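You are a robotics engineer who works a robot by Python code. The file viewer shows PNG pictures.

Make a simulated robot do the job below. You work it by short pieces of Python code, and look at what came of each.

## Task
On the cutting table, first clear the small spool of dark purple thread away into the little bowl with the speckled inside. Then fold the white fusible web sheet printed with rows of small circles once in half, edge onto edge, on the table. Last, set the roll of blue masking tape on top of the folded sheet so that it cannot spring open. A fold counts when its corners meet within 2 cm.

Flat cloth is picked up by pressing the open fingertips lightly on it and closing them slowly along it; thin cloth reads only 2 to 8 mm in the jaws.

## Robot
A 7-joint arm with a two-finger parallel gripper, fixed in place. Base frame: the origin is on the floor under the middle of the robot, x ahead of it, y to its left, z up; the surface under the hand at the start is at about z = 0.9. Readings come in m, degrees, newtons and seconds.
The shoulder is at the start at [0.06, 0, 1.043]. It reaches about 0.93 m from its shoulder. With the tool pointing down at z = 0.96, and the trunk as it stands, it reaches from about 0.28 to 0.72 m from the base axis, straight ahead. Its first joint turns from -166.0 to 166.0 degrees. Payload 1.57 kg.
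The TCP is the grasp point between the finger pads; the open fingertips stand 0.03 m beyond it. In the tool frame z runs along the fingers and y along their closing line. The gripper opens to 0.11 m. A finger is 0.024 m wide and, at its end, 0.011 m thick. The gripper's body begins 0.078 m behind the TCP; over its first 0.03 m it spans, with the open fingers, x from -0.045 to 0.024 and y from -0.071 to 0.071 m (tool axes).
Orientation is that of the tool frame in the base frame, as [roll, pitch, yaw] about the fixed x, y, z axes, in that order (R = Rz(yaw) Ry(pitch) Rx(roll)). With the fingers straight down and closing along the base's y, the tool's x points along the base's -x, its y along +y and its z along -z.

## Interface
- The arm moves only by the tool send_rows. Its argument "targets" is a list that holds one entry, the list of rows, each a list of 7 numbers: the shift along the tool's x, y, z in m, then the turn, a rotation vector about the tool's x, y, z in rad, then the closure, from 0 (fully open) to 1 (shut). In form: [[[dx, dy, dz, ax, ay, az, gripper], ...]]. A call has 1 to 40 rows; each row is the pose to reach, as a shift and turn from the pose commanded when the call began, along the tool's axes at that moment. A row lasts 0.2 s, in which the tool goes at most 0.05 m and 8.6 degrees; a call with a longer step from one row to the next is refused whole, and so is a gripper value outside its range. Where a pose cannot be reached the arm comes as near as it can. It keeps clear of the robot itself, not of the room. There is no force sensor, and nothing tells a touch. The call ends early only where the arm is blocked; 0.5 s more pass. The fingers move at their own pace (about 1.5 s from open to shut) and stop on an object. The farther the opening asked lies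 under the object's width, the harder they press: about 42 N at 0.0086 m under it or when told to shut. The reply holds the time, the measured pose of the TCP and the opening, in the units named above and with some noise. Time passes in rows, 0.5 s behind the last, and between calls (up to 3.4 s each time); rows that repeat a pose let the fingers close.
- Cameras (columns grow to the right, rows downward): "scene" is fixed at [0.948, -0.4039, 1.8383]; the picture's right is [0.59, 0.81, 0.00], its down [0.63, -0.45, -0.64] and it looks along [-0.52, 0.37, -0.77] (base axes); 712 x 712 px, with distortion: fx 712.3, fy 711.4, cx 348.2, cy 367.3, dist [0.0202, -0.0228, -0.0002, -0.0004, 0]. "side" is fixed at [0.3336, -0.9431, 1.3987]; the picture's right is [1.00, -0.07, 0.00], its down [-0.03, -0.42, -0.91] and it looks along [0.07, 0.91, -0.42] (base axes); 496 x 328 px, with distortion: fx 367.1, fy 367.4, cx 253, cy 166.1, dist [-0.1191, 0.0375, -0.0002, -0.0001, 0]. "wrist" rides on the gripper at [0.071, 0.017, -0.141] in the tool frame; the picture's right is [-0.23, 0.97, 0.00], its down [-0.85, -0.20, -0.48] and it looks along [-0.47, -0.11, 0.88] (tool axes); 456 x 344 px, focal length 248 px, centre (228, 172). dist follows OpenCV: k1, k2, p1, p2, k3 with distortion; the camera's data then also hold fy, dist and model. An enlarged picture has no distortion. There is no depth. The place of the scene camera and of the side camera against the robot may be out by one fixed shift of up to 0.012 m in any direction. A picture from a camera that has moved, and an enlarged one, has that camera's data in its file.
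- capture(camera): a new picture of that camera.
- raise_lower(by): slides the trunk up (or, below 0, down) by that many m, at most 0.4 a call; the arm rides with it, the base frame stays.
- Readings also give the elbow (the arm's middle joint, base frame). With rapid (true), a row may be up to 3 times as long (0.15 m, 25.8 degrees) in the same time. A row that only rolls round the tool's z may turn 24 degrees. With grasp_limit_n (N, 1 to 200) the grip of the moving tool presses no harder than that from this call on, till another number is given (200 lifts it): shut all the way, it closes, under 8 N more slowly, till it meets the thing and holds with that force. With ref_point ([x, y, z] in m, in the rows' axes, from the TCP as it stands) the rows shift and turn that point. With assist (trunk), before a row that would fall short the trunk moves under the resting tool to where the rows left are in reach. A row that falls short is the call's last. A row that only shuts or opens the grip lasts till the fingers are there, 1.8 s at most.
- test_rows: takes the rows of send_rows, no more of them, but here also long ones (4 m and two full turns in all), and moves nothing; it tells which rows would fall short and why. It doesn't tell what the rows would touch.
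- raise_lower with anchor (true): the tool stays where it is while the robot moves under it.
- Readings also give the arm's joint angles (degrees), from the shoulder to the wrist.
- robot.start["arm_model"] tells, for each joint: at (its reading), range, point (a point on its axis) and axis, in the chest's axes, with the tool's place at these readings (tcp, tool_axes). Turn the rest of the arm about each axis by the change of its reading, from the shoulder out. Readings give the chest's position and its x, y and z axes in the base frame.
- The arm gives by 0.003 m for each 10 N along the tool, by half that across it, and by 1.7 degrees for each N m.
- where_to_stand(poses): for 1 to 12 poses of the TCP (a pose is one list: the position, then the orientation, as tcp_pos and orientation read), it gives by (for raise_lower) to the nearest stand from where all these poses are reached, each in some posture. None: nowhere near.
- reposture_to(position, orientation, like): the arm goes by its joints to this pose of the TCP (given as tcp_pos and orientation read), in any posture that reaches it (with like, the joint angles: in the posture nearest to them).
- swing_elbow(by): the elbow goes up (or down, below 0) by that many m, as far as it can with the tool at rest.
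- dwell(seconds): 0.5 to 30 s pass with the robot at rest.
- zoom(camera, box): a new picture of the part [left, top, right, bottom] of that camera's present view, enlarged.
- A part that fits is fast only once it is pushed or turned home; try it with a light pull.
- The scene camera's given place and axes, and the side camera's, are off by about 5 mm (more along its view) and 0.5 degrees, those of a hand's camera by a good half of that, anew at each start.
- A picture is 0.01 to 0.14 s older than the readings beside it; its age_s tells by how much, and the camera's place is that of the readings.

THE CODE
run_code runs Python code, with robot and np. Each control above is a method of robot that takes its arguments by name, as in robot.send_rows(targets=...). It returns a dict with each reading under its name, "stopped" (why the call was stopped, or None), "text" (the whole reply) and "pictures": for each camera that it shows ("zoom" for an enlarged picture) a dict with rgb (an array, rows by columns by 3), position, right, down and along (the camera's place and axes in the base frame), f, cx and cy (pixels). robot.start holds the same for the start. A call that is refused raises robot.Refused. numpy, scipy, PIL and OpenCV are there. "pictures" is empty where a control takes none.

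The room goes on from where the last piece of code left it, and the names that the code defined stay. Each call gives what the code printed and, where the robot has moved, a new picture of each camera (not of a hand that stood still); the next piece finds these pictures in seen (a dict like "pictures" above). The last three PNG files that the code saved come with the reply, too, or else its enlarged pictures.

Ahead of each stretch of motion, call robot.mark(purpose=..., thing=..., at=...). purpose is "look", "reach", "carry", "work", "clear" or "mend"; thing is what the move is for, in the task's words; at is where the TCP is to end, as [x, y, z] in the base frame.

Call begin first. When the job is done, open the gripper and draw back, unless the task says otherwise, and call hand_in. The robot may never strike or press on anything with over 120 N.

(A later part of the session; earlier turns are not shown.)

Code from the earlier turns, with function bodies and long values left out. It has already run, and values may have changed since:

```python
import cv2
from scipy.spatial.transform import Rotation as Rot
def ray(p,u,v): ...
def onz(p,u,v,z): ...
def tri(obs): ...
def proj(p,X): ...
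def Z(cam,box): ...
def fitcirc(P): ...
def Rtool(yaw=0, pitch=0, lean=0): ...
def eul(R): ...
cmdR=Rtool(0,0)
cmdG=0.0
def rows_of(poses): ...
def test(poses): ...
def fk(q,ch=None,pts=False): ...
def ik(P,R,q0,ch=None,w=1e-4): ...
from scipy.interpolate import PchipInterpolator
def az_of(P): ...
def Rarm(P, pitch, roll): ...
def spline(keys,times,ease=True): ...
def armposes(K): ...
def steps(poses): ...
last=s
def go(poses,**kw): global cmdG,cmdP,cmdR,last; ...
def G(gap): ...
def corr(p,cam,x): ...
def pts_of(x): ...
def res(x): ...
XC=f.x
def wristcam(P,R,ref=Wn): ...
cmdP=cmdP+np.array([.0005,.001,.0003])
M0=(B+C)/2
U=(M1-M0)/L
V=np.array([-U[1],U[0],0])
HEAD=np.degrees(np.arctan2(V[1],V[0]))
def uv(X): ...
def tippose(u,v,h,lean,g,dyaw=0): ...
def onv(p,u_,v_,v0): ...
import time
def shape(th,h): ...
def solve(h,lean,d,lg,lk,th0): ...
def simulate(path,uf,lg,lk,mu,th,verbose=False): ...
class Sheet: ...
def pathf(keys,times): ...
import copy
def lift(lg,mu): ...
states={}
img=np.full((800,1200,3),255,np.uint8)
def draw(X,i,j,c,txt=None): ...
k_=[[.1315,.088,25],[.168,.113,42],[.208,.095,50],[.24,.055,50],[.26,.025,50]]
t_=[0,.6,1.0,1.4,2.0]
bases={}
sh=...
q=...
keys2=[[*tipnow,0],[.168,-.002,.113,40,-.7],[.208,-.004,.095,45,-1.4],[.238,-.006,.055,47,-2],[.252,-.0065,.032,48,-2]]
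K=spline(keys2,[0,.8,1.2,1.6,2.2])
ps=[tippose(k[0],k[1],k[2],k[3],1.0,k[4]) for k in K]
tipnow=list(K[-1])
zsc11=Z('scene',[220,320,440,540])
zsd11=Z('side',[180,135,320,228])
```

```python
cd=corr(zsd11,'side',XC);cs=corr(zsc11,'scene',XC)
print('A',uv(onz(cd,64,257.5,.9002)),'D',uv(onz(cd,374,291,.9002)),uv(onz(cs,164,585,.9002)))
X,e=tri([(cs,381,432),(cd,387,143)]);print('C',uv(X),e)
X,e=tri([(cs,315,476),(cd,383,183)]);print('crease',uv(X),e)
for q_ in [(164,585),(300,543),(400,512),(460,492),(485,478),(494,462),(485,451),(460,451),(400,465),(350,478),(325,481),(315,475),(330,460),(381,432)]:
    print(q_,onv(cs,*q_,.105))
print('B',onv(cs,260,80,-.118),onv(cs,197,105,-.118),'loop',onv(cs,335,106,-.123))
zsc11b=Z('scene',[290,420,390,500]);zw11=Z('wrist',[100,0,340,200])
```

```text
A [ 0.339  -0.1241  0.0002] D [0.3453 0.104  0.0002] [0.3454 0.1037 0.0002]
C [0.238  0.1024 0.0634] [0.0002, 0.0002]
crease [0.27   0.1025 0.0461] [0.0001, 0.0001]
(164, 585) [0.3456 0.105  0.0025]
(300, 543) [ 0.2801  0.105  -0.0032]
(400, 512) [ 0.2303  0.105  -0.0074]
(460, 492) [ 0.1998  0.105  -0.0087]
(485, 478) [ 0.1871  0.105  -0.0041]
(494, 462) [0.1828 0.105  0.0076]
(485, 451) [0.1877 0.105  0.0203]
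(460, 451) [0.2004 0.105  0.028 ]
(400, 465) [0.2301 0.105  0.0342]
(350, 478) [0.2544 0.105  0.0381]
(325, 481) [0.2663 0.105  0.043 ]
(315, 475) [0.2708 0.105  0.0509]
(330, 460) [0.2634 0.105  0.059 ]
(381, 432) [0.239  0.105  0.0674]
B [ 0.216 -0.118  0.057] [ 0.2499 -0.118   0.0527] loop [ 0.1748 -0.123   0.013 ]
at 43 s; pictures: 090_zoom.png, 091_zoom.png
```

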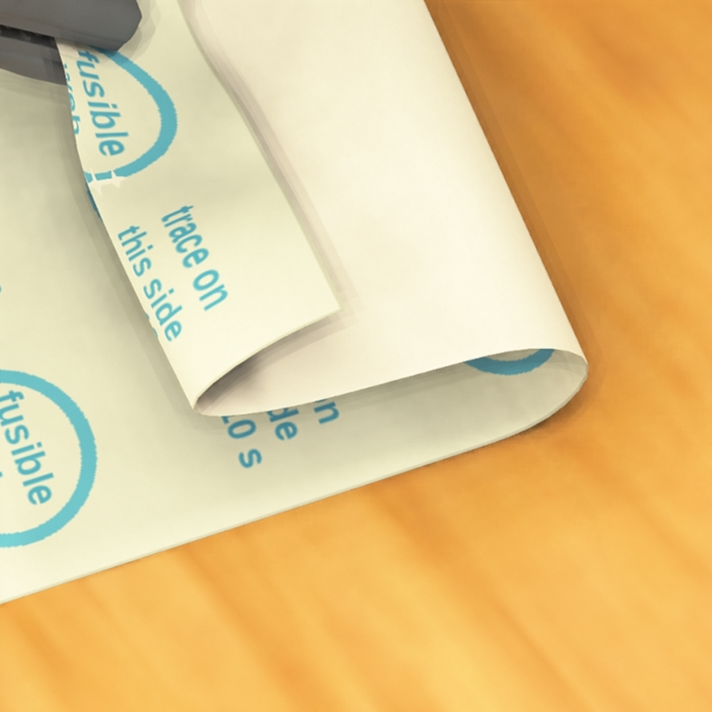

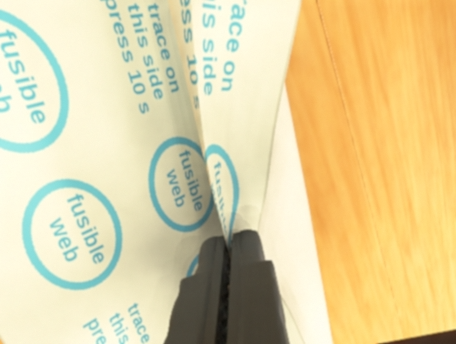

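```python
def sim_release(lg,mu,muf,keys,times,law='lin',n=50,damp=6,dt=6e-5,snap=.4):
    ds_=.305/n;Bm=lg**3*9.81;m1=np.full(n+1,ds_);m1[[0,-1]]/=2;m=m1[:,None]
    f=pathf(keys,times) # lower pad tip (u,h), lean, gap
    u,h,lean,gap=f(0);a=np.radians(lean);ez=np.array([np.sin(a),np.cos(a)]);ey=np.array([-np.cos(a),np.sin(a)]);O=np.array([u,h])
    rr=.0015
    ka=6;kk=9
    H=[O+ez*(.019-abs(i-ka)*ds_*.97)+ey*(gap/2+np.sign(ka-i)*(gap/2-rr)) for i in range(kk+1)]
    rem=(n-kk)*ds_;p=H[-1];rl=.013
    # top run, half circle, bottom run
    top=(rem-np.pi*rl-(.342-p[0]))/2
    cur=np.vstack([np.linspace(p,[p[0]-top,2*rl],50),[[p[0]-top-rl*np.sin(t),rl+rl*np.cos(t)] for t in np.linspace(0,np.pi,40)][1:],np.linspace([p[0]-top,0],[.4,0],80)[1:]])
    sl=np.r_[0,np.cumsum(np.linalg.norm(np.diff(cur,axis=0),axis=1))]
    X=np.vstack([H,np.c_[np.interp(np.arange(1,n-kk+1)*ds_,sl,cur[:,0]),np.interp(np.arange(1,n-kk+1)*ds_,sl,cur[:,1])]])
    H=X[:kk+1].copy();Vv=np.zeros_like(X);anc=X[:,0].copy();ks=ds_*3e7;kc=ds_*2e6;fs=np.zeros((2,n+1));prev=[None,None];snaps=[]
    T=times[-1]+.8;n0=int(.5/dt)
    for it in range(-n0,int(T/dt)):
        e=X[1:]-X[:-1];l=np.hypot(e[:,0],e[:,1]);t=e/l[:,None];nn=np.c_[-t[:,1],t[:,0]]
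        dv=Vv[1:]-Vv[:-1];Tn=ks*(l-ds_)+ds_*800*(dv*t).sum(1)
        ang=np.arctan2(t[:-1,0]*t[1:,1]-t[:-1,1]*t[1:,0],(t[:-1]*t[1:]).sum(1));w=(dv*nn).sum(1)/l
        el=ang if law=='lin' else .6*np.tanh(ang/.6)
        Mo=Bm/ds_*(el+1.5e-4*np.diff(w));Q=np.zeros(n);Q[1:]+=Mo;Q[:-1]-=Mo
        Fe=Tn[:,None]*t+(Q/l)[:,None]*nn
        F=np.zeros_like(X);F[:-1]+=Fe;F[1:]-=Fe;F[:,1]-=9.81*m1;F-=m*Vv*(damp if it>0 else 60)
        N=np.maximum(0,-kc*X[:,1]-ds_*600*Vv[:,1])*(X[:,1]<0);F[:,1]+=N
        ft=-kc*(X[:,0]-anc);fc=np.clip(ft,-mu*N,mu*N);anc=X[:,0]+fc/kc;F[:,0]+=fc
        u,h,lean,gap=f(max(it,0)*dt);a=np.radians(lean);ez=np.array([np.sin(a),np.cos(a)]);ey=np.array([-np.cos(a),np.sin(a)]);O=np.array([u,h])
        if it>=0:
          for j,yc in enumerate((-.0055,gap+.0055)):
            Lc=np.c_[(X-O)@ey-yc,(X-O)@ez]
            dl=Lc-np.clip(Lc,[-.0025,.003],[.0025,.1]);dist=np.hypot(dl[:,0],dl[:,1])+1e-9;pen=np.maximum(0,.003+rr-dist)
            if pen.any():
                nl=dl/dist[:,None];tl=np.c_[-nl[:,1],nl[:,0]];dL=Lc-prev[j] if prev[j] is not None else 0*Lc
                Nn=np.maximum(0,kc*2*pen-ds_*600*(dL*nl).sum(1)/dt)*(pen>0)
                fs[j]=np.clip(fs[j]-kc*(dL*tl).sum(1),-muf*Nn,muf*Nn);Fl=Nn[:,None]*nl+fs[j][:,None]*tl
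                F+=Fl[:,:1]*ey+Fl[:,1:]*ez
            else: fs[j]=0
            prev[j]=Lc
        Vv+=F/m*dt
        if it<0: Vv[3:kk+1]=0;Vv[-1]=0
        X+=Vv*dt
        if it>=0 and it%int(snap/dt)==0: snaps.append((X.copy(),O,ey,ez,gap))
    snaps.append((X.copy(),O,ey,ez,gap));return snaps
def show(rows,name='sim.png'):
    Wd=max(len(r) for r in rows);img=np.full((150*len(rows),190*Wd,3),255,np.uint8)
    for i,sn in enumerate(rows):
        for j,(X,O,ey,ez,gap) in enumerate(sn):
            tile=np.full((150,190,3),255,np.uint8);tp_=lambda P:np.c_[(P[:,0]-.15)*750,140-P[:,1]*750].astype(np.int32)
            for y0,y1 in((-.011,0),(gap,gap+.011)):
                cv2.fillPoly(tile,[tp_(np.array([O+ey*y0,O+ey*y1,O+ey*y1+ez*.1,O+ey*y0+ez*.1]))],(170,170,170))
            cv2.polylines(tile,[tp_(X)],False,(0,0,200),1,cv2.LINE_AA);cv2.putText(tile,'%.0f'%((X[0,0]-X[-1,0])*1000),(5,15),0,.5,(0,0,0))
            img[i*150:(i+1)*150,j*190:(j+1)*190]=tile
    cv2.imwrite(name,img)
t0=time.time();rows=[]
kk_=[[.285,.014,48,.004],[.285,.014,48,.07],[.35,.014,48,.07]]
for lg,mu,law in [(.045,.3,'lin'),(.04,.25,'soft'),(.033,.3,'lin')]:
    rows.append(sim_release(lg,mu,1.0,kk_,[0,1.4,2.2],law));print(time.time()-t0)
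show(rows)
```

```text
20.599159479141235
38.78074336051941
54.39431595802307
at 43 s; pictures: sim.png
```

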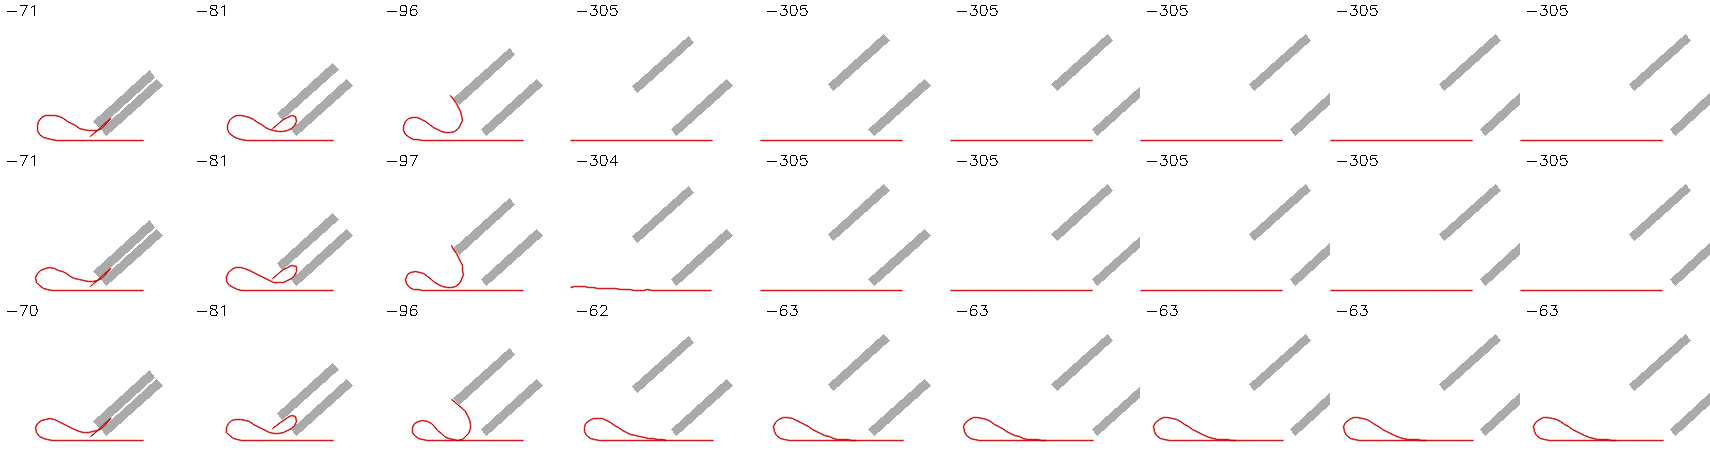

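```python
def batch(models,strats,T,n=40,dt=1e-4,snap=.3):
    # models: lg,mu,muf,soft,damp,ka ; strats: (keys,times) for the lower pad tip u,h,lean,gap
    Mi=[(i,j) for i in range(len(strats)) for j in range(len(models))];nb=len(Mi)
    Pm_=np.array([models[j] for i,j in Mi],float);col=lambda k:Pm_[:,k][None,:]
    Bm=col(0)**3*9.81;mu=col(1);muf=col(2);soft=col(3);damp=col(4)
    ds_=.305/n;m1=np.full((n+1,1),ds_);m1[[0,-1]]/=2;rr=.0015
    TT=np.arange(0,T+.02,.01);Y=[]
    for k_,t_ in strats:
        k_=np.array(k_,float);f=PchipInterpolator(np.r_[-1,t_,t_[-1]+5,t_[-1]+6],np.vstack([k_[0],k_,k_[-1],k_[-1]]),axis=0);Y.append(f(TT))
    Y=np.array([Y[i] for i,j in Mi]).transpose(1,2,0)
    x=np.zeros((n+1,nb));z=x.copy();fix=np.zeros((n+1,nb),bool)
    for b in range(nb):
        u,h,lean,gap=Y[0,:,b];a=np.radians(lean);ez=np.array([np.sin(a),np.cos(a)]);ey=np.array([-np.cos(a),np.sin(a)]);O=np.array([u,h])
        ka=int(Pm_[b,5]);kk=ka+3
        H=[O+ez*(.019-abs(i-ka)*ds_*.99)+ey*(gap/2+np.sign(ka-i)*(gap/2-rr)) for i in range(kk+1)]
        rem=(n-kk)*ds_;p=H[-1];rl=.013;top=(rem-np.pi*rl-(.342-p[0]))/2
        cur=np.vstack([np.linspace(p,[p[0]-top,2*rl],50),[[p[0]-top-rl*np.sin(t),rl+rl*np.cos(t)] for t in np.linspace(0,np.pi,40)][1:],np.linspace([p[0]-top,0],[.4,0],80)[1:]])
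        sl=np.r_[0,np.cumsum(np.linalg.norm(np.diff(cur,axis=0),axis=1))];sq=np.arange(1,n-kk+1)*ds_
        X=np.vstack([H,np.c_[np.interp(sq,sl,cur[:,0]),np.interp(sq,sl,cur[:,1])]]);x[:,b],z[:,b]=X.T;fix[ka-2:ka+3,b]=True;fix[-1,b]=True
    vx=0*x;vz=0*x;anc=x.copy();ks=ds_*1.1e7;kc=ds_*1e6;nf=14;fs=np.zeros((2,nf,nb));prev=[None,None];snaps=[]
    n0=int(.4/dt)
    for it in range(-n0,int(T/dt)):
        ex=x[1:]-x[:-1];ez_=z[1:]-z[:-1];l=np.sqrt(ex*ex+ez_*ez_);tx=ex/l;tz_=ez_/l
        dx=vx[1:]-vx[:-1];dz=vz[1:]-vz[:-1];Tn=ks*(l-ds_)+ds_*500*(dx*tx+dz*tz_);w=(dz*tx-dx*tz_)/l
        ang=np.arctan2(tx[:-1]*tz_[1:]-tz_[:-1]*tx[1:],tx[:-1]*tx[1:]+tz_[:-1]*tz_[1:])
        Mo=Bm/ds_*(ang/np.sqrt(1+soft*ang*ang)+3e-4*(w[1:]-w[:-1]));Q=np.zeros((n,nb));Q[1:]+=Mo;Q[:-1]-=Mo;Q/=l
        gx=Tn*tx-Q*tz_;gz=Tn*tz_+Q*tx;dm=m1*(damp if it>0 else 60)
        Fx=-dm*vx;Fz=-dm*vz-9.81*m1;Fx[:-1]+=gx;Fx[1:]-=gx;Fz[:-1]+=gz;Fz[1:]-=gz
        N=np.maximum(0,-kc*z-ds_*500*vz)*(z<0);Fz+=N
        fc=np.minimum(np.maximum(-kc*(x-anc),-mu*N),mu*N);anc=x+fc/kc;Fx+=fc
        if it>=0:
            ti=it*dt/.01;i0=int(ti);u,h,lean,gap=Y[i0]+(ti-i0)*(Y[i0+1]-Y[i0]);a=np.radians(lean);sa,ca=np.sin(a),np.cos(a)
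            rx=x[:nf]-u;rz=z[:nf]-h;ly0=-rx*ca+rz*sa;lz=rx*sa+rz*ca;dz_=np.minimum(lz-.004,0)
            for j,yc in enumerate((-.0055,gap+.0055)):
                ly=ly0-yc;dy=ly-np.minimum(np.maximum(ly,-.0015),.0015);dist=np.sqrt(dy*dy+dz_*dz_)+1e-9;pen=np.maximum(0,.004+rr-dist)
                ny=dy/dist;nz=dz_/dist
                if prev[j] is None: prev[j]=(ly,lz)
                my=ly-prev[j][0];mz=lz-prev[j][1];prev[j]=(ly,lz)
                Nn=np.maximum(0,kc*3*pen-ds_*500*(my*ny+mz*nz)/dt)*(pen>0)
                fs[j]=np.minimum(np.maximum(fs[j]-kc*(mz*ny-my*nz),-muf*Nn),muf*Nn)
                fy=Nn*ny-fs[j]*nz;fz=Nn*nz+fs[j]*ny;Fx[:nf]+=-fy*ca+fz*sa;Fz[:nf]+=fy*sa+fz*ca
            if it%int(round(snap/dt))==0: snaps.append((x.copy(),z.copy(),u,h,sa,ca,gap))
        vx+=Fx/m1*dt;vz+=Fz/m1*dt
        if it<0: vx[fix]=0;vz[fix]=0
        x+=vx*dt;z+=vz*dt
    snaps.append((x.copy(),z.copy(),u,h,sa,ca,gap))
    return ((x[0]-x[-1])*1000).reshape(len(strats),-1),snaps
def rowof(snaps,b): return [(np.c_[x[:,b],z[:,b]],np.array([u[b],h[b]]),np.array([-ca[b],sa[b]]),np.array([sa[b],ca[b]]),g[b]) for x,z,u,h,sa,ca,g in snaps]
models=[(.045,.3,1.,0,6,5),(.04,.25,1.,2,6,5),(.033,.3,1.,0,6,4),(.045,.3,.5,2,15,4),(.05,.4,1.,2,15,5),(.038,.2,.6,0,15,5)]
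strats=[];names=[]
for up in (.30,.32,.34):
    for gmax,fw in ((.03,0),(.03,.03),(.05,.03),(.05,.06)):
        strats.append(([[up,.014,48,.004],[up+fw,.014,48,gmax],[up+fw+.08,.014,48,gmax]],[0,.8,1.5]));names.append((up,gmax,fw))
t0=time.time();res_,snaps=batch(models,strats,2.0);print(time.time()-t0)
for a_,b_ in zip(names,res_): print(a_,np.round(b_))
show([rowof(snaps,b) for b in (5*6,5*6+1,5*6+3,6*6,6*6+1,6*6+3)])
```

```text
13.242356538772583
(0.3, 0.03, 0) [   0.   -0.    8. -105.   -0.   26.]
(0.3, 0.03, 0.03) [ 30.  30.  61. -49.  30.  35.]
(0.3, 0.05, 0.03) [-305. -305.  -13. -106. -305.  -11.]
(0.3, 0.05, 0.06) [-305.  -55.    9.  -58.  -66.   11.]
(0.32, 0.03, 0) [ 20.  20.  47. -49.  20.  38.]
(0.32, 0.03, 0.03) [50. 50. 66. -7. 50. 49.]
(0.32, 0.05, 0.03) [-305.  -78.   16.  -60.  -79.    8.]
(0.32, 0.05, 0.06) [-81.  -9.  39. -25. -19.  31.]
(0.34, 0.03, 0) [40. 40. 70. 15. 40. 42.]
(0.34, 0.03, 0.03) [70. 96. 79. 28. 74. 68.]
(0.34, 0.05, 0.03) [-305.   -9.   41.  -27.  -22.   28.]
(0.34, 0.05, 0.06) [-12.  43.  65.  26.  15.  53.]
at 43 s; pictures: sim.png
```

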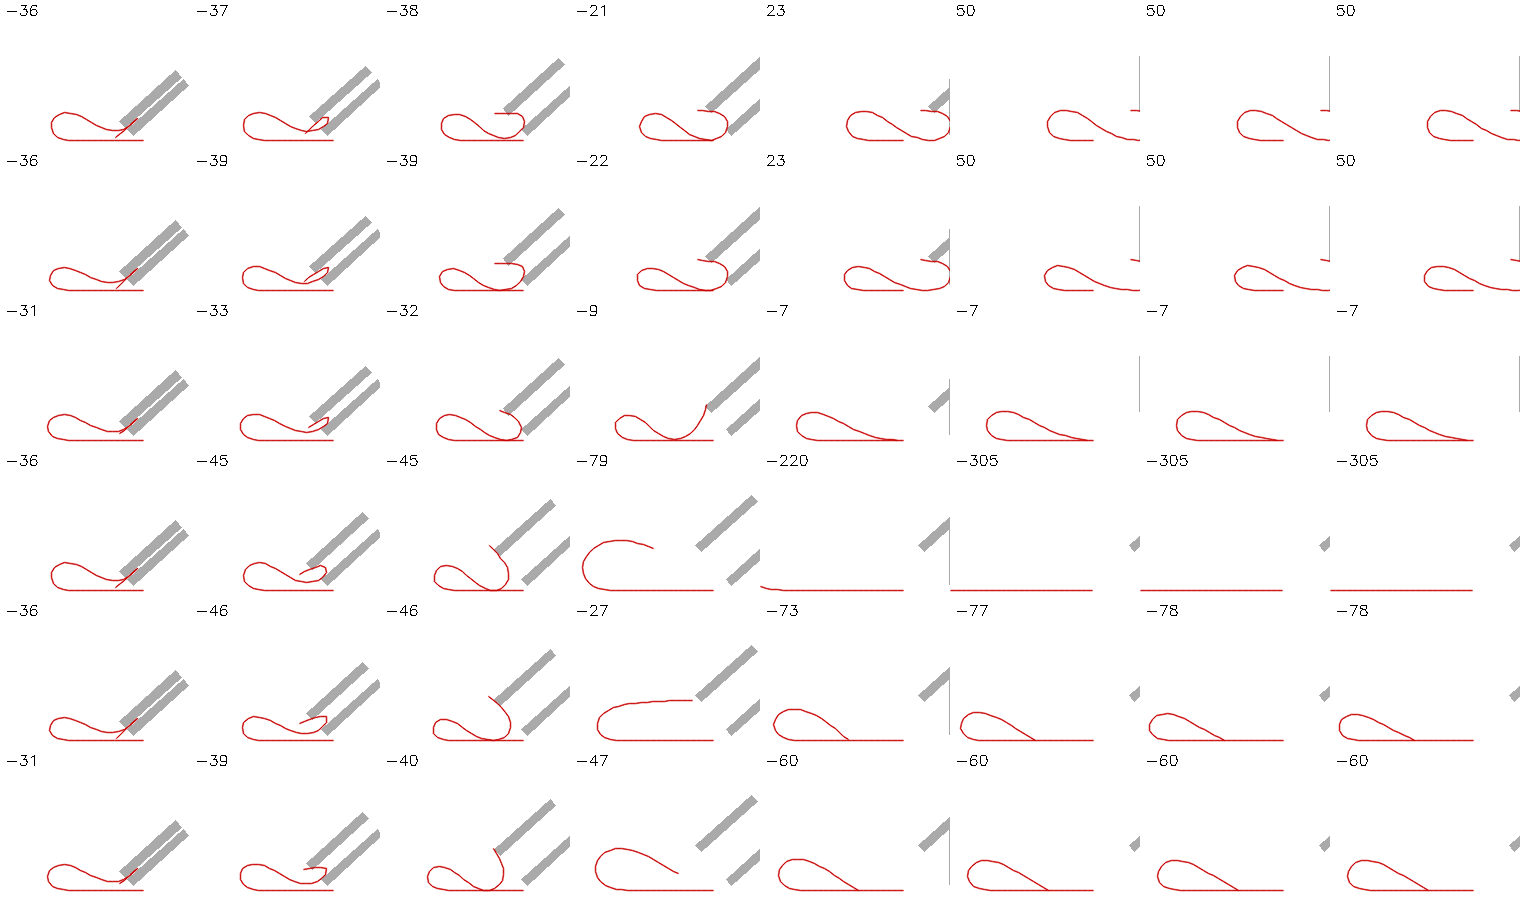

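```python
models=[(.045,.3,1.,0,10,5),(.04,.25,1.,2,10,5),(.036,.3,1.,0,10,4),(.045,.3,.5,2,15,4),(.05,.4,1.,2,20,5),(.038,.2,.7,0,15,5),(.045,.35,1.2,2,10,4),(.042,.3,.8,1,25,4)]
strats=[];names=[]
for up in (.30,.32):
  for lean2 in (48,25):
    for gmax,fw,rise in ((.04,.04,0),(.04,.07,0),(.05,.05,0),(.05,.08,0),(.03,.04,.02),(.02,.04,.035)):
        strats.append(([[up,.012,48,.004],[up+fw,.012+rise,lean2,gmax],[up+fw+.02,.03+rise,lean2,gmax],[up+fw+.04,.09,lean2,gmax]],[0,1.0,1.4,1.9]));names.append((up,lean2,gmax,fw,rise))
t0=time.time();res_,snaps=batch(models,strats,2.3);print(time.time()-t0)
for a_,b_ in zip(names,res_): print(a_,np.round(b_),'med %.0f sd %.0f'%(np.median(b_),np.std(b_)))
```

```text
32.266042709350586
(0.3, 48, 0.04, 0.04, 0) [-89. -46.  -2. -68. -54. -30. -63. -21.] med -50 sd 26
(0.3, 48, 0.04, 0.07, 0) [-26.  13.  29. -25. -12.  23.  -4.  27.] med 4 sd 21
(0.3, 48, 0.05, 0.05, 0) [-305.  -54.   -6.  -73.  -65.  -18.  -79.  -28.] med -60 sd 89
(0.3, 48, 0.05, 0.08, 0) [-40.  -5.  23. -31. -19.  22. -33.  22.] med -12 sd 25
(0.3, 48, 0.03, 0.04, 0.02) [  0.   0.   8. -48.   0.   0.   8.   8.] med 0 sd 17
(0.3, 48, 0.02, 0.04, 0.035) [ 9.  8. 16. 15.  8.  9. 15. 15.] med 12 sd 3
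(0.3, 25, 0.04, 0.04, 0) [-80.  -3.  17. -47. -51.   8. -13.  14.] med -8 sd 33
(0.3, 25, 0.04, 0.07, 0) [-20.  26.  38.  -2.  -5.  31.  22.  35.] med 24 sd 20
(0.3, 25, 0.05, 0.05, 0) [-83. -14.  15. -54. -55.   3. -22.  10.] med -18 sd 33
(0.3, 25, 0.05, 0.08, 0) [-30.  20.  30. -21. -15.  19.  14.  27.] med 17 sd 22
(0.3, 25, 0.03, 0.04, 0.02) [ -7.  -7.   1. -19.  -7.  -7.   1.   0.] med -7 sd 6
(0.3, 25, 0.02, 0.04, 0.035) [ 7.  7. 14. 10.  6.  8. 12. 13.] med 9 sd 3
(0.32, 48, 0.04, 0.04, 0) [-44. -10.  24. -35. -20.  16. -24.  25.] med -15 sd 25
(0.32, 48, 0.04, 0.07, 0) [ 6. 41. 51. 16. 18. 45. 36. 51.] med 38 sd 16
(0.32, 48, 0.05, 0.05, 0) [-55. -17.  21. -40. -30.  16. -43.  10.] med -24 sd 28
(0.32, 48, 0.05, 0.08, 0) [-4. 37. 48. 12.  8. 44. 26. 46.] med 32 sd 18
(0.32, 48, 0.03, 0.04, 0.02) [20. 20. 28. -3. 20. 20. 28. 28.] med 20 sd 10
(0.32, 48, 0.02, 0.04, 0.035) [28. 28. 36. 34. 28. 29. 35. 35.] med 32 sd 3
(0.32, 25, 0.04, 0.04, 0) [-36.  27.  40.   5. -15.  32.  25.  36.] med 26 sd 25
(0.32, 25, 0.04, 0.07, 0) [38. 48. 62. 25. 27. 53. 47. 56.] med 48 sd 12
(0.32, 25, 0.05, 0.05, 0) [-41.  25.  37.  -1. -20.  31.  19.  35.] med 22 sd 27
(0.32, 25, 0.05, 0.08, 0) [ 8. 40. 56. 16. 15. 46. 39. 48.] med 40 sd 17
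(0.32, 25, 0.03, 0.04, 0.02) [13. 13. 20. 24. 13. 13. 20. 20.] med 17 sd 4
(0.32, 25, 0.02, 0.04, 0.035) [27. 27. 33. 30. 26. 28. 32. 32.] med 29 sd 3
at 43 s; pictures: none, as the robot has not moved
```

```python
def lowpose(u,v,h,lean,gap,dyaw,g=None):
    a=np.radians(lean)
    return tippose(u-gap/2*np.cos(a),v,h+gap/2*np.sin(a),lean,G(gap) if g is None else g,dyaw)
K=spline([tipnow,[.297,-.009,.015,48,-1.7]],[0,1.0])
ps=[tippose(k[0],k[1],k[2],k[3],1.0,k[4]) for k in K]
for i,gp_ in enumerate((.007,.012,.017,.022)):
    ps.append(lowpose(.297+.003*(i+1),-.009,.014,48,gp_,-1.7))
lownow=[.309,-.009,.014,48,.022,-1.7]
print(steps(ps));t=test(ps)
if 'every row' in t['text']:
    robot.mark(purpose='work',thing='white fusible web sheet',at=list(map(float,ps[-1][0])))
    r=go(ps)
    zsc12=Z('scene',[200,330,400,530]);zsd12=Z('side',[180,145,320,238])
```

```text
[np.float64(0.014257307683468824), np.float64(0.08880000000000178)]
every row is in reach
stopped None t 45.4 tcp [0.3694, -0.1519, 0.9419] err mm [-0.0422  0.6937 -0.3485] rot err [-0.0963  0.0269 -0.0282] gap 0.0215 q [61.8, 15.1, 22.5, 96.4, -81.0, 58.7, 22.2]
at 46 s; pictures: scene, wrist, side, 094_zoom.png, 095_zoom.png
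```

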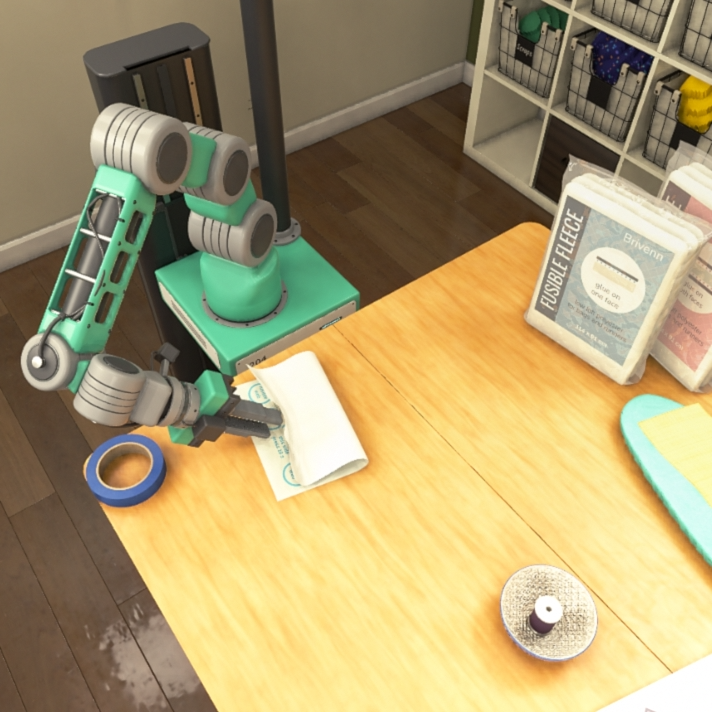

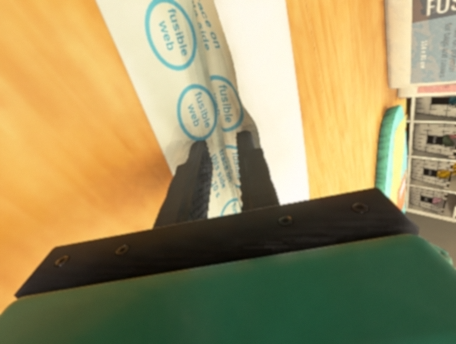

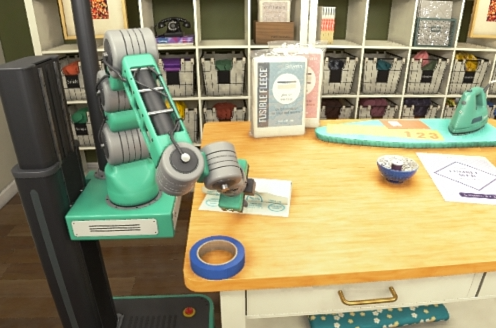

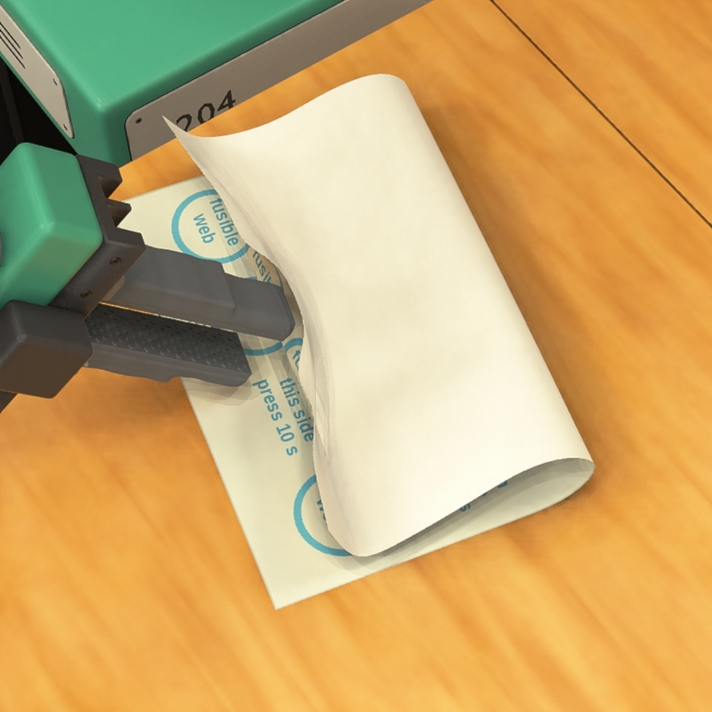

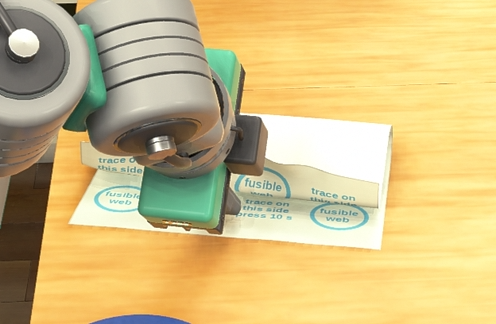

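```python
cd=corr(zsd12,'side',XC);cs=corr(zsc12,'scene',XC)
print('A',uv(onz(cd,69,222.5,.9002)),'D',uv(onz(cd,380.5,250,.9002)),uv(onz(cs,276,609,.9002)))
X,e=tri([(cs,163,116),(cd,81,141)]);print('B',uv(X),e)
X,e=tri([(cs,327,522),(cd,378,183)]);print('C',uv(X),e)
pr=[]
for q_ in [(276,609),(400,562),(520,515),(570,495),(590,478),(594,466),(585,459),(560,458),(520,470),(460,505),(400,541),(370,555),(345,550),(327,522)]:
    p_=onv(cs,*q_,.108);pr.append(p_);print(q_,p_)
pr=np.array(pr);print(np.cumsum(np.linalg.norm(np.diff(pr,axis=0),axis=1)))
for q_ in [(163,116),(185,132),(215,137),(270,123),(330,90),(380,74),(404,80)]: print(q_,onv(cs,*q_,-.12))
zsc12b=Z('scene',[245,385,335,475]);zw12=Z('wrist',[130,40,330,190])
```

```text
A [ 0.3386 -0.1206  0.0002] D [0.3371 0.1081 0.0002] [0.3361 0.1081 0.0002]
B [ 0.3091 -0.1177  0.0532] [0.0006, 0.0006]
C [0.3088 0.1013 0.0391] [0.0014, 0.0014]
(276, 609) [0.3361 0.108  0.0001]
(400, 562) [0.2815 0.108  0.0023]
(520, 515) [0.2274 0.108  0.0058]
(570, 495) [0.2046 0.108  0.0076]
(590, 478) [0.1956 0.108  0.0157]
(594, 466) [0.1939 0.108  0.0242]
(585, 459) [0.1982 0.108  0.0323]
(560, 458) [0.2095 0.108  0.04  ]
(520, 470) [0.2273 0.108  0.0416]
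(460, 505) [0.254  0.108  0.0308]
(400, 541) [0.2808 0.108  0.0192]
(370, 555) [0.294  0.108  0.0165]
(345, 550) [0.3043 0.108  0.0274]
(327, 522) [0.3104 0.108  0.0535]
[0.0547 0.1089 0.1318 0.1439 0.1526 0.1617 0.1754 0.1933 0.222  0.2513 0.2648 0.2797 0.3066]
(163, 116) [ 0.3088 -0.12    0.0515]
(185, 132) [ 0.3001 -0.12    0.036 ]
(215, 137) [ 0.2867 -0.12    0.0262]
(270, 123) [ 0.2601 -0.12    0.0241]
(330, 90) [ 0.2299 -0.12    0.0343]
(380, 74) [ 0.2051 -0.12    0.0348]
(404, 80) [ 0.1936 -0.12    0.0253]
at 46 s; pictures: 097_zoom.png, 098_zoom.png
```

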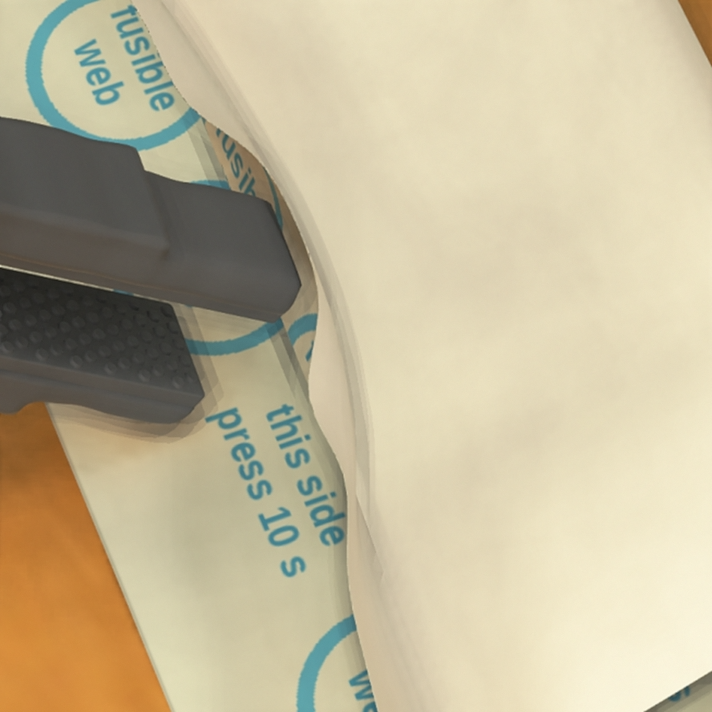

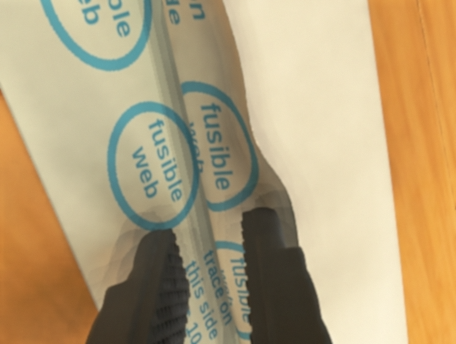

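```python
K=spline([lownow,[.336,-.009,.013,45,.022,-1.7]],[0,1.0])
ps=[lowpose(*k) for k in K];lownow=list(K[-1])
t=test(ps)
if 'every row' in t['text']:
    robot.mark(purpose='work',thing='white fusible web sheet',at=list(map(float,ps[-1][0])))
    r=go(ps)
    zsc13=Z('scene',[200,330,400,530]);zsd13=Z('side',[180,145,320,238])
```

```text
every row is in reach
stopped None t 47.5 tcp [0.3627, -0.1784, 0.9422] err mm [-0.6593 -1.0408  0.2086] rot err [ 0.0963 -0.027  -0.2282] gap 0.0215 q [63.5, 16.5, 21.3, 93.9, -80.7, 61.2, 22.1]
at 48 s; pictures: scene, wrist, side, 101_zoom.png, 102_zoom.png
```

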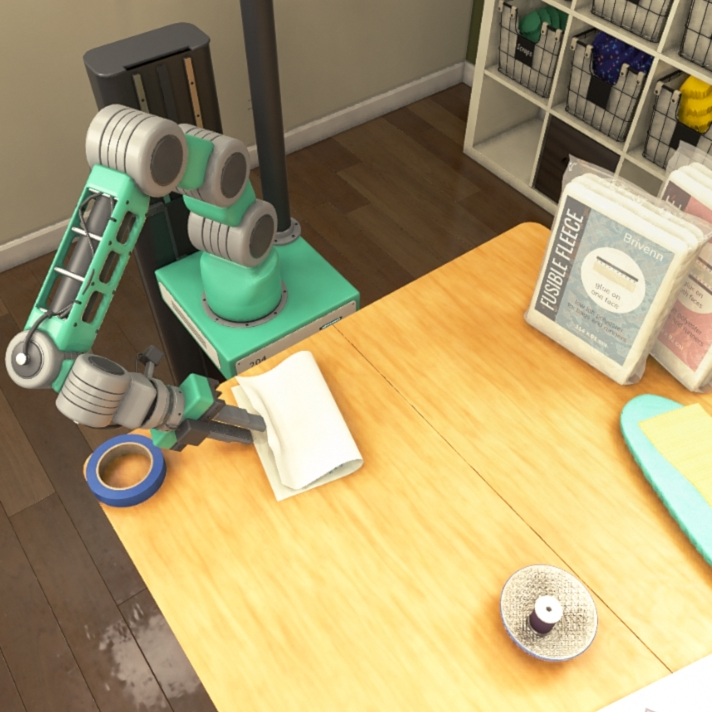

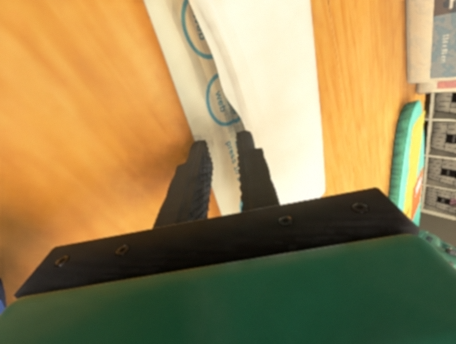

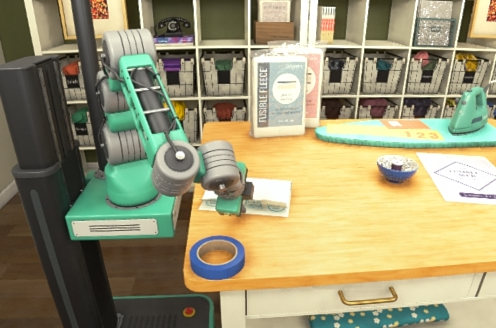

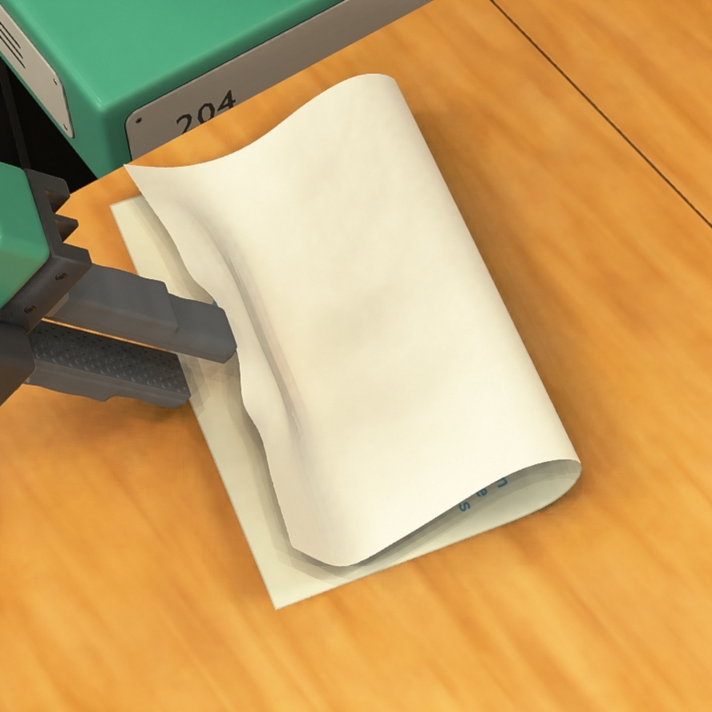

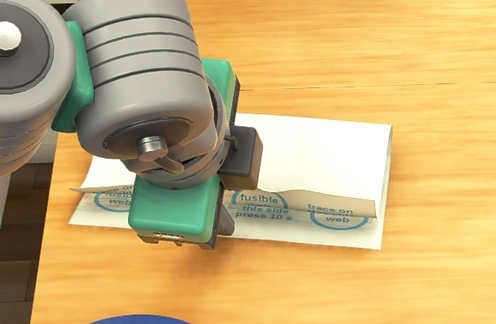

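```python
cd=corr(zsd13,'side',XC);cs=corr(zsc13,'scene',XC)
print('A',uv(onz(cd,69,222.5,.9002)),uv(onz(cs,110,206,.9002)),'D',uv(onz(cd,380.5,250,.9002)),uv(onz(cs,276,609,.9002)))
X,e=tri([(cs,124,164),(cd,69,188)]);print('B',uv(X),e)
X,e=tri([(cs,291,545),(cd,374,201)]);print('C',uv(X),e)
pr=[]
for q_ in [(276,609),(400,563),(520,516),(555,501),(575,484),(581,468),(572,461),(545,460),(500,478),(450,511),(400,545),(360,564),(335,566),(291,545)]:
    p_=onv(cs,*q_,.105);pr.append(p_);print(q_,p_)
pr=np.array(pr);print(np.cumsum(np.linalg.norm(np.diff(pr,axis=0),axis=1)))
zsc13b=Z('scene',[230,390,310,470]);zw13=Z('wrist',[150,60,310,180])
```

```text
A [ 0.3386 -0.1206  0.0002] [ 0.3403 -0.1201  0.0002] D [0.3371 0.1081 0.0002] [0.3361 0.1081 0.0002]
B [ 0.33   -0.1219  0.0244] [0.0001, 0.0001]
C [0.3246 0.1009 0.0326] [0.0003, 0.0003]
(276, 609) [ 0.3356  0.105  -0.0054]
(400, 563) [ 0.2806  0.105  -0.004 ]
(520, 516) [ 0.2262  0.105  -0.0005]
(555, 501) [0.2102 0.105  0.0016]
(575, 484) [0.2011 0.105  0.0097]
(581, 468) [0.1985 0.105  0.0209]
(572, 461) [0.2027 0.105  0.029 ]
(545, 460) [0.215  0.105  0.0373]
(500, 478) [0.235  0.105  0.0356]
(450, 511) [0.2574 0.105  0.0235]
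(400, 545) [0.28   0.105  0.0106]
(360, 564) [0.2979 0.105  0.0067]
(335, 566) [0.3085 0.105  0.0122]
(291, 545) [0.3255 0.105  0.0405]
[0.055  0.1095 0.1257 0.1379 0.1494 0.1585 0.1733 0.1934 0.2188 0.2449 0.2631 0.2751 0.3081]
at 48 s; pictures: 104_zoom.png, 105_zoom.png
```

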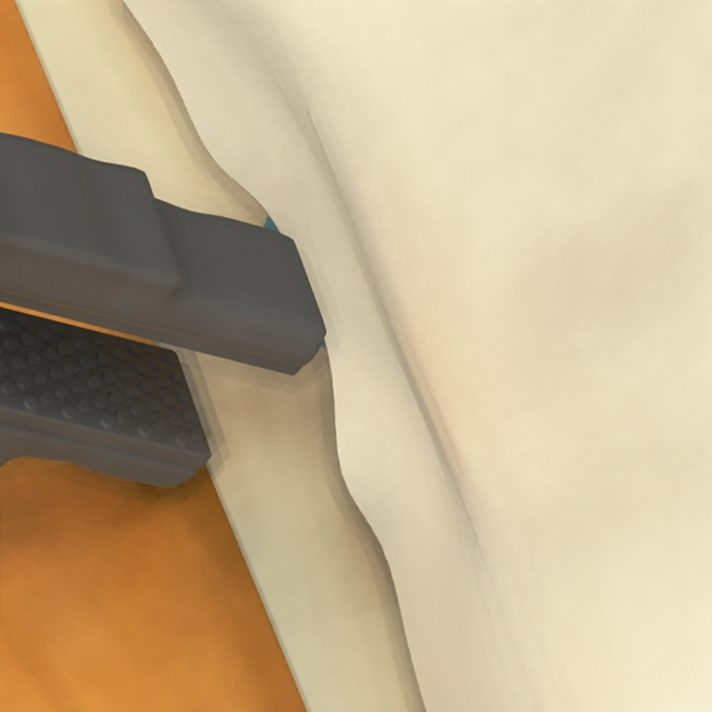

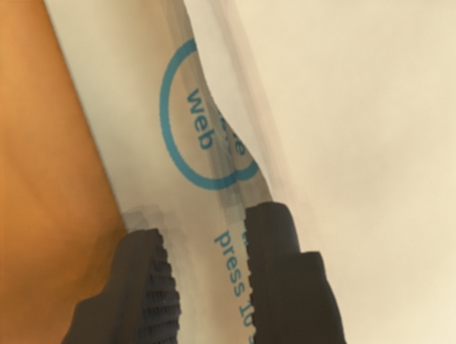

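```python
K=spline([lownow,[.372,-.009,.0115,38,.022,-1.7]],[0,1.0])
ps=[lowpose(*k) for k in K];lownow=list(K[-1])
t=test(ps)
if 'every row' in t['text']:
    robot.mark(purpose='clear',thing='white fusible web sheet',at=list(map(float,ps[-1][0])))
    r=go(ps)
    zsc14=Z('scene',[200,330,400,530]);zsd14=Z('side',[180,145,320,238])
```

```text
every row is in reach
stopped None t 49.2 tcp [0.3554, -0.2097, 0.9432] err mm [-0.278  -0.8974  1.2874] rot err [-0.0963  0.0269 -0.0282] gap 0.0215 q [64.0, 13.7, 21.8, 92.1, -74.0, 64.9, 17.5]
at 49 s; pictures: scene, wrist, side, 108_zoom.png, 109_zoom.png
```

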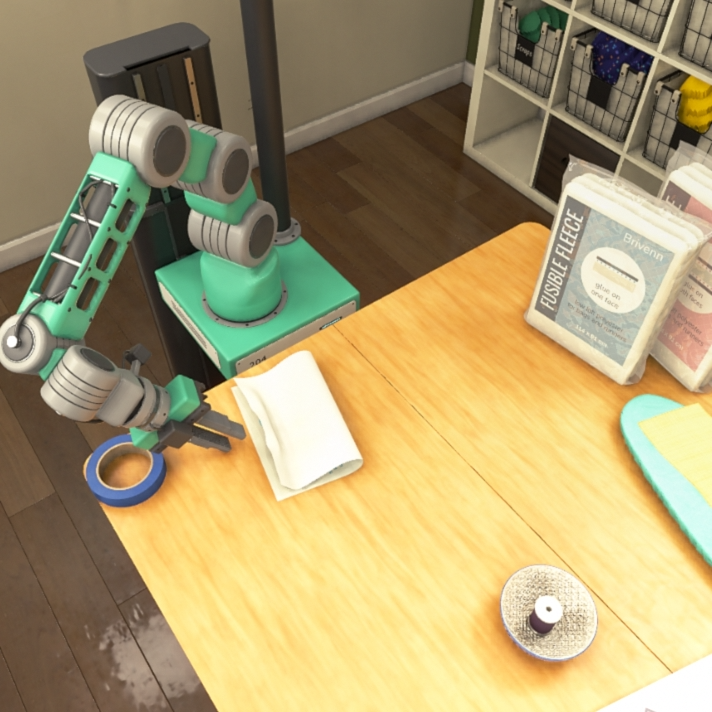

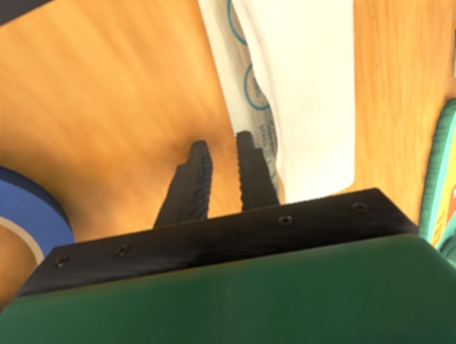

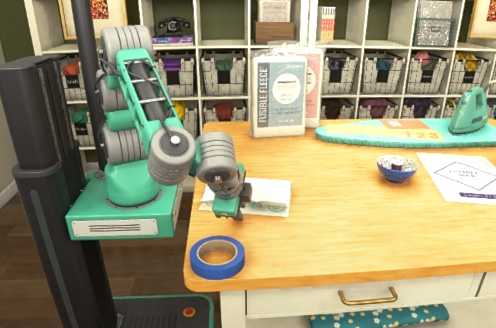

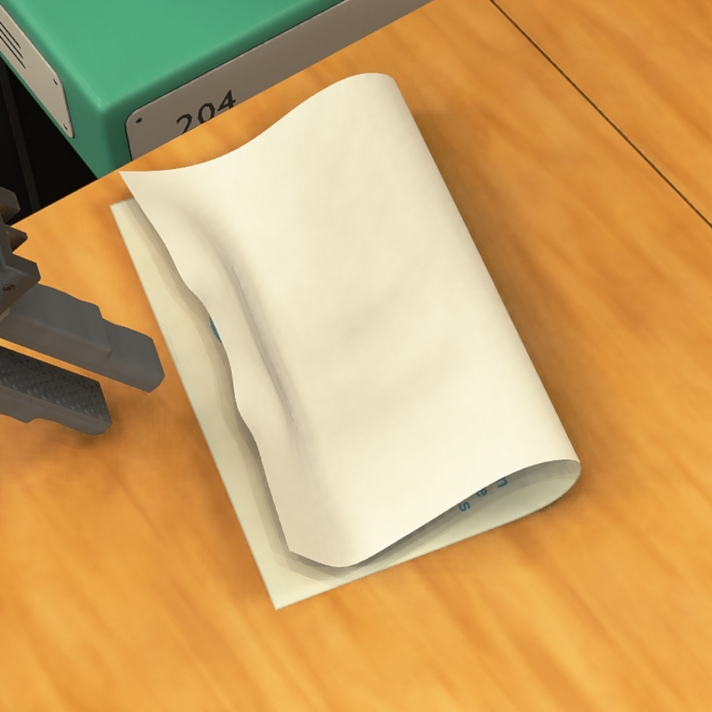

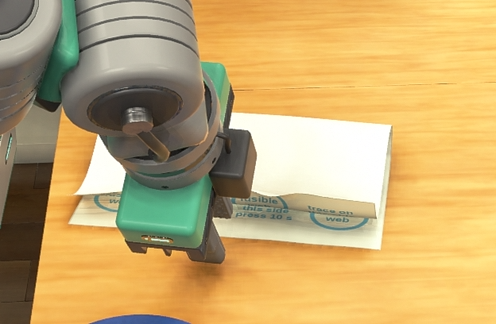

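```python
cd=corr(zsd14,'side',XC);cs=corr(zsc14,'scene',XC)
X,e=tri([(cs,119,171),(cd,73,192)]);print('B',uv(X),e)
X,e=tri([(cs,289,550),(cd,374,203)]);print('C',uv(X),e)
for q_ in [(205,225),(233,265),(250,310),(270,360),(296,425),(315,490),(340,565)]: print('crease',q_,uv(onz(cs,*q_,.903)),uv(onz(cs,*q_,.908)))
zsc14b=Z('scene',[230,380,330,480]);zsd14b=Z('side',[235,185,297,226]);zw14=Z('wrist',[170,0,370,210])
```

```text
B [ 0.3333 -0.1184  0.0238] [0.0008, 0.0008]
C [0.3258 0.1014 0.0313] [0.0002, 0.0002]
crease (205, 225) [ 0.3032 -0.0907  0.003 ] [ 0.3039 -0.0869  0.008 ]
crease (233, 265) [ 0.2984 -0.064   0.003 ] [ 0.2991 -0.0604  0.008 ]
crease (250, 310) [ 0.2991 -0.0373  0.003 ] [ 0.2998 -0.0338  0.008 ]
crease (270, 360) [ 0.2994 -0.0083  0.003 ] [ 0.3001 -0.0049  0.008 ]
crease (296, 425) [0.2998 0.0281 0.003 ] [0.3005 0.0313 0.008 ]
crease (315, 490) [0.3029 0.0621 0.003 ] [0.3036 0.0651 0.008 ]
crease (340, 565) [0.3052 0.1002 0.003 ] [0.3059 0.103  0.008 ]
at 49 s; pictures: 111_zoom.png, 112_zoom.png, 113_zoom.png
```

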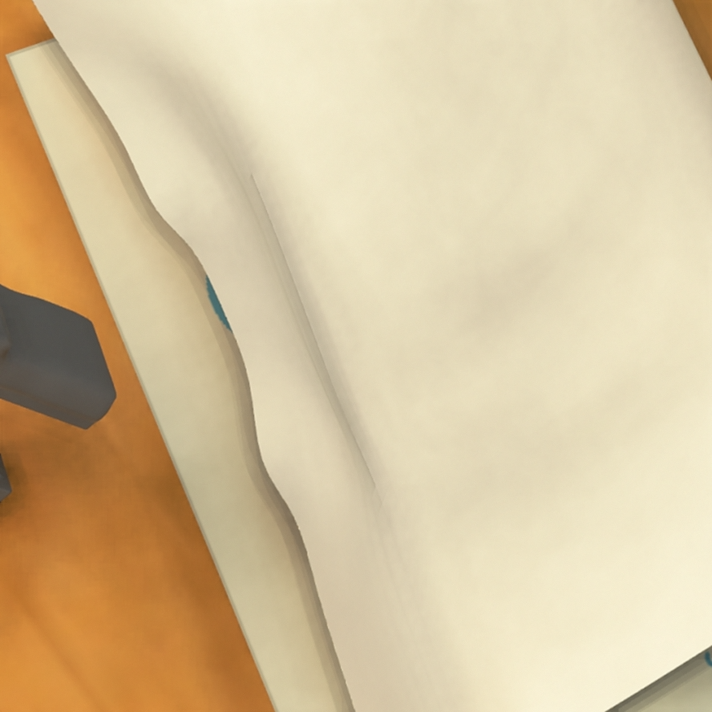

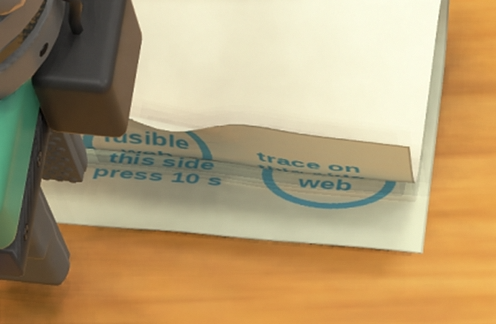

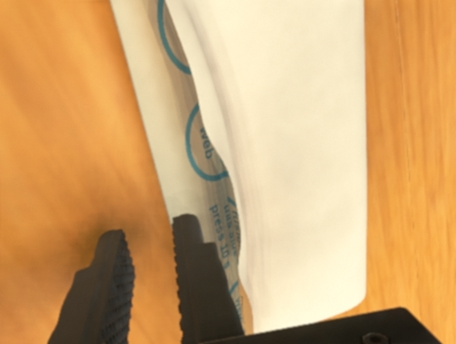

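```python
a=np.radians(lownow[3]);gp_=lownow[4]
k0=[lownow[0]-gp_/2*np.cos(a),lownow[1],lownow[2]+gp_/2*np.sin(a),lownow[3],lownow[5],cmdG]
def tp2(k):
    # lean about the sheet's edge direction, then roll about the tool axis
    R=Rtool(HEAD-1.7,0,k[3])*Rot.from_euler('z',-(k[4]+1.7),degrees=True);tip=M0+k[0]*U+k[1]*V;tip[2]=.9+k[2]
    return (tip-R.apply([0,0,.03]),R,k[5])
print(np.linalg.norm(tp2(k0)[0]-cmdP),(tp2(k0)[1].inv()*cmdR).magnitude())
gw=G(.066)
keys3=[k0,[.362,-.003,.058,24,-22,G(.04)],[.32,.015,.07,6,-68,gw],[.294,.0225,.048,0,-89,gw],[.294,.0225,.021,0,-89,gw],[.2995,.0225,.011,0,-89,gw],[.303,.0225,-.0005,0,-89,gw]]
K=spline(keys3,[0,1.0,2.2,3.2,3.8,4.2,5.0])
ps=[tp2(k) for k in K];print(steps(ps),np.degrees(np.arctan2(*(-ps[-1][1].apply([1,0,0]))[1::-1])));t=test(ps)
if 'every row' in t['text'] and steps(ps)[1]<8.5:
    robot.mark(purpose='work',thing='white fusible web sheet',at=list(map(float,ps[-1][0])))
    r=go(ps);know=list(K[-1])
    zsc15=Z('scene',[200,330,400,530]);zsd15=Z('side',[180,145,320,238])
```

```text
0.0 0.0
[np.float64(0.012171098349967525), np.float64(9.344691752184586)] -102.87183996629255
every row is in reach
at 49 s; pictures: scene, wrist, side
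```

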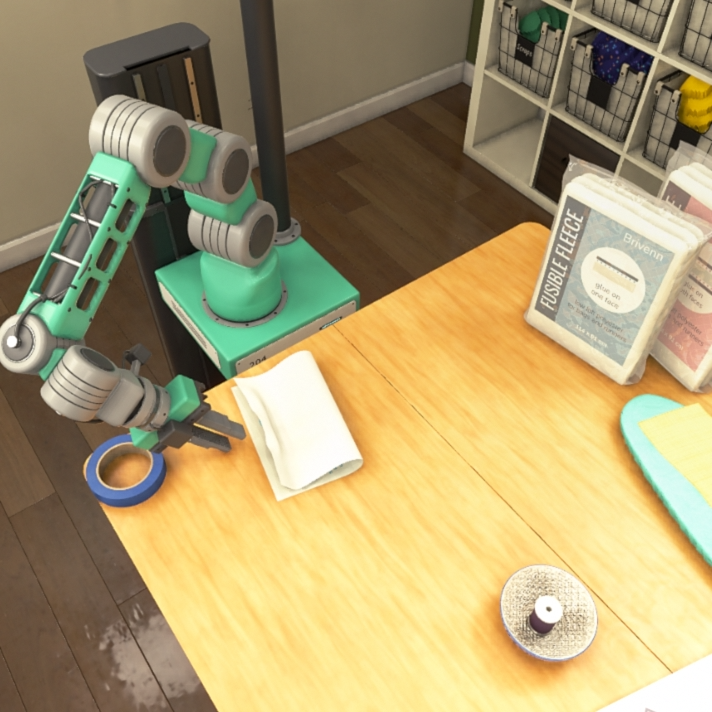

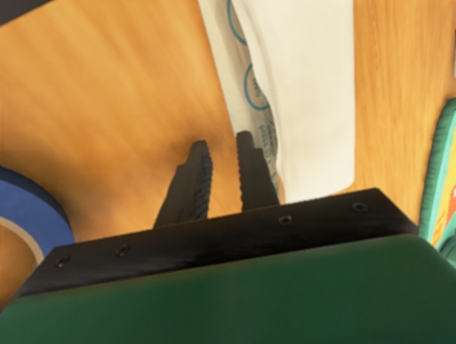

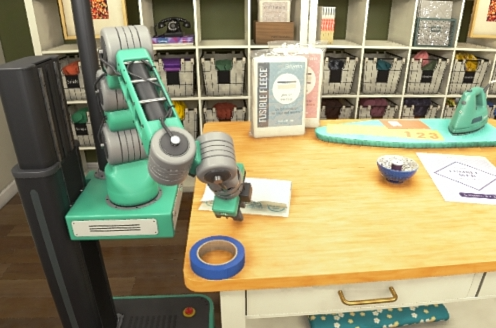

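```python
keys3=[k0,[.362,-.003,.058,24,-26,G(.05)],[.32,.015,.07,6,-67,gw],[.294,.0225,.048,0,-89,gw],[.294,.0225,.021,0,-89,gw],[.2995,.0225,.011,0,-89,gw],[.303,.0225,-.0005,0,-89,gw]]
K=spline(keys3,[0,1.0,2.3,3.2,3.8,4.2,5.0])
ps=[tp2(k) for k in K];print(steps(ps))
if steps(ps)[1]<8.55:
    robot.mark(purpose='work',thing='white fusible web sheet',at=list(map(float,ps[-1][0])))
    r=go(ps);know=list(K[-1])
    zsc15=Z('scene',[200,330,400,530]);zsd15=Z('side',[180,145,320,238])
```

```text
[np.float64(0.012221319915744811), np.float64(7.443746131903685)]
stopped None t 54.4 tcp [0.4056, -0.141, 0.9301] err mm [-0.0821 -1.0094  0.6   ] rot err [ 0.0752 -0.1198 -0.0282] gap 0.0665 q [22.3, -11.9, 24.6, 109.0, -0.3, 58.4, 80.9]
at 55 s; pictures: scene, wrist, side, 117_zoom.png, 118_zoom.png
```

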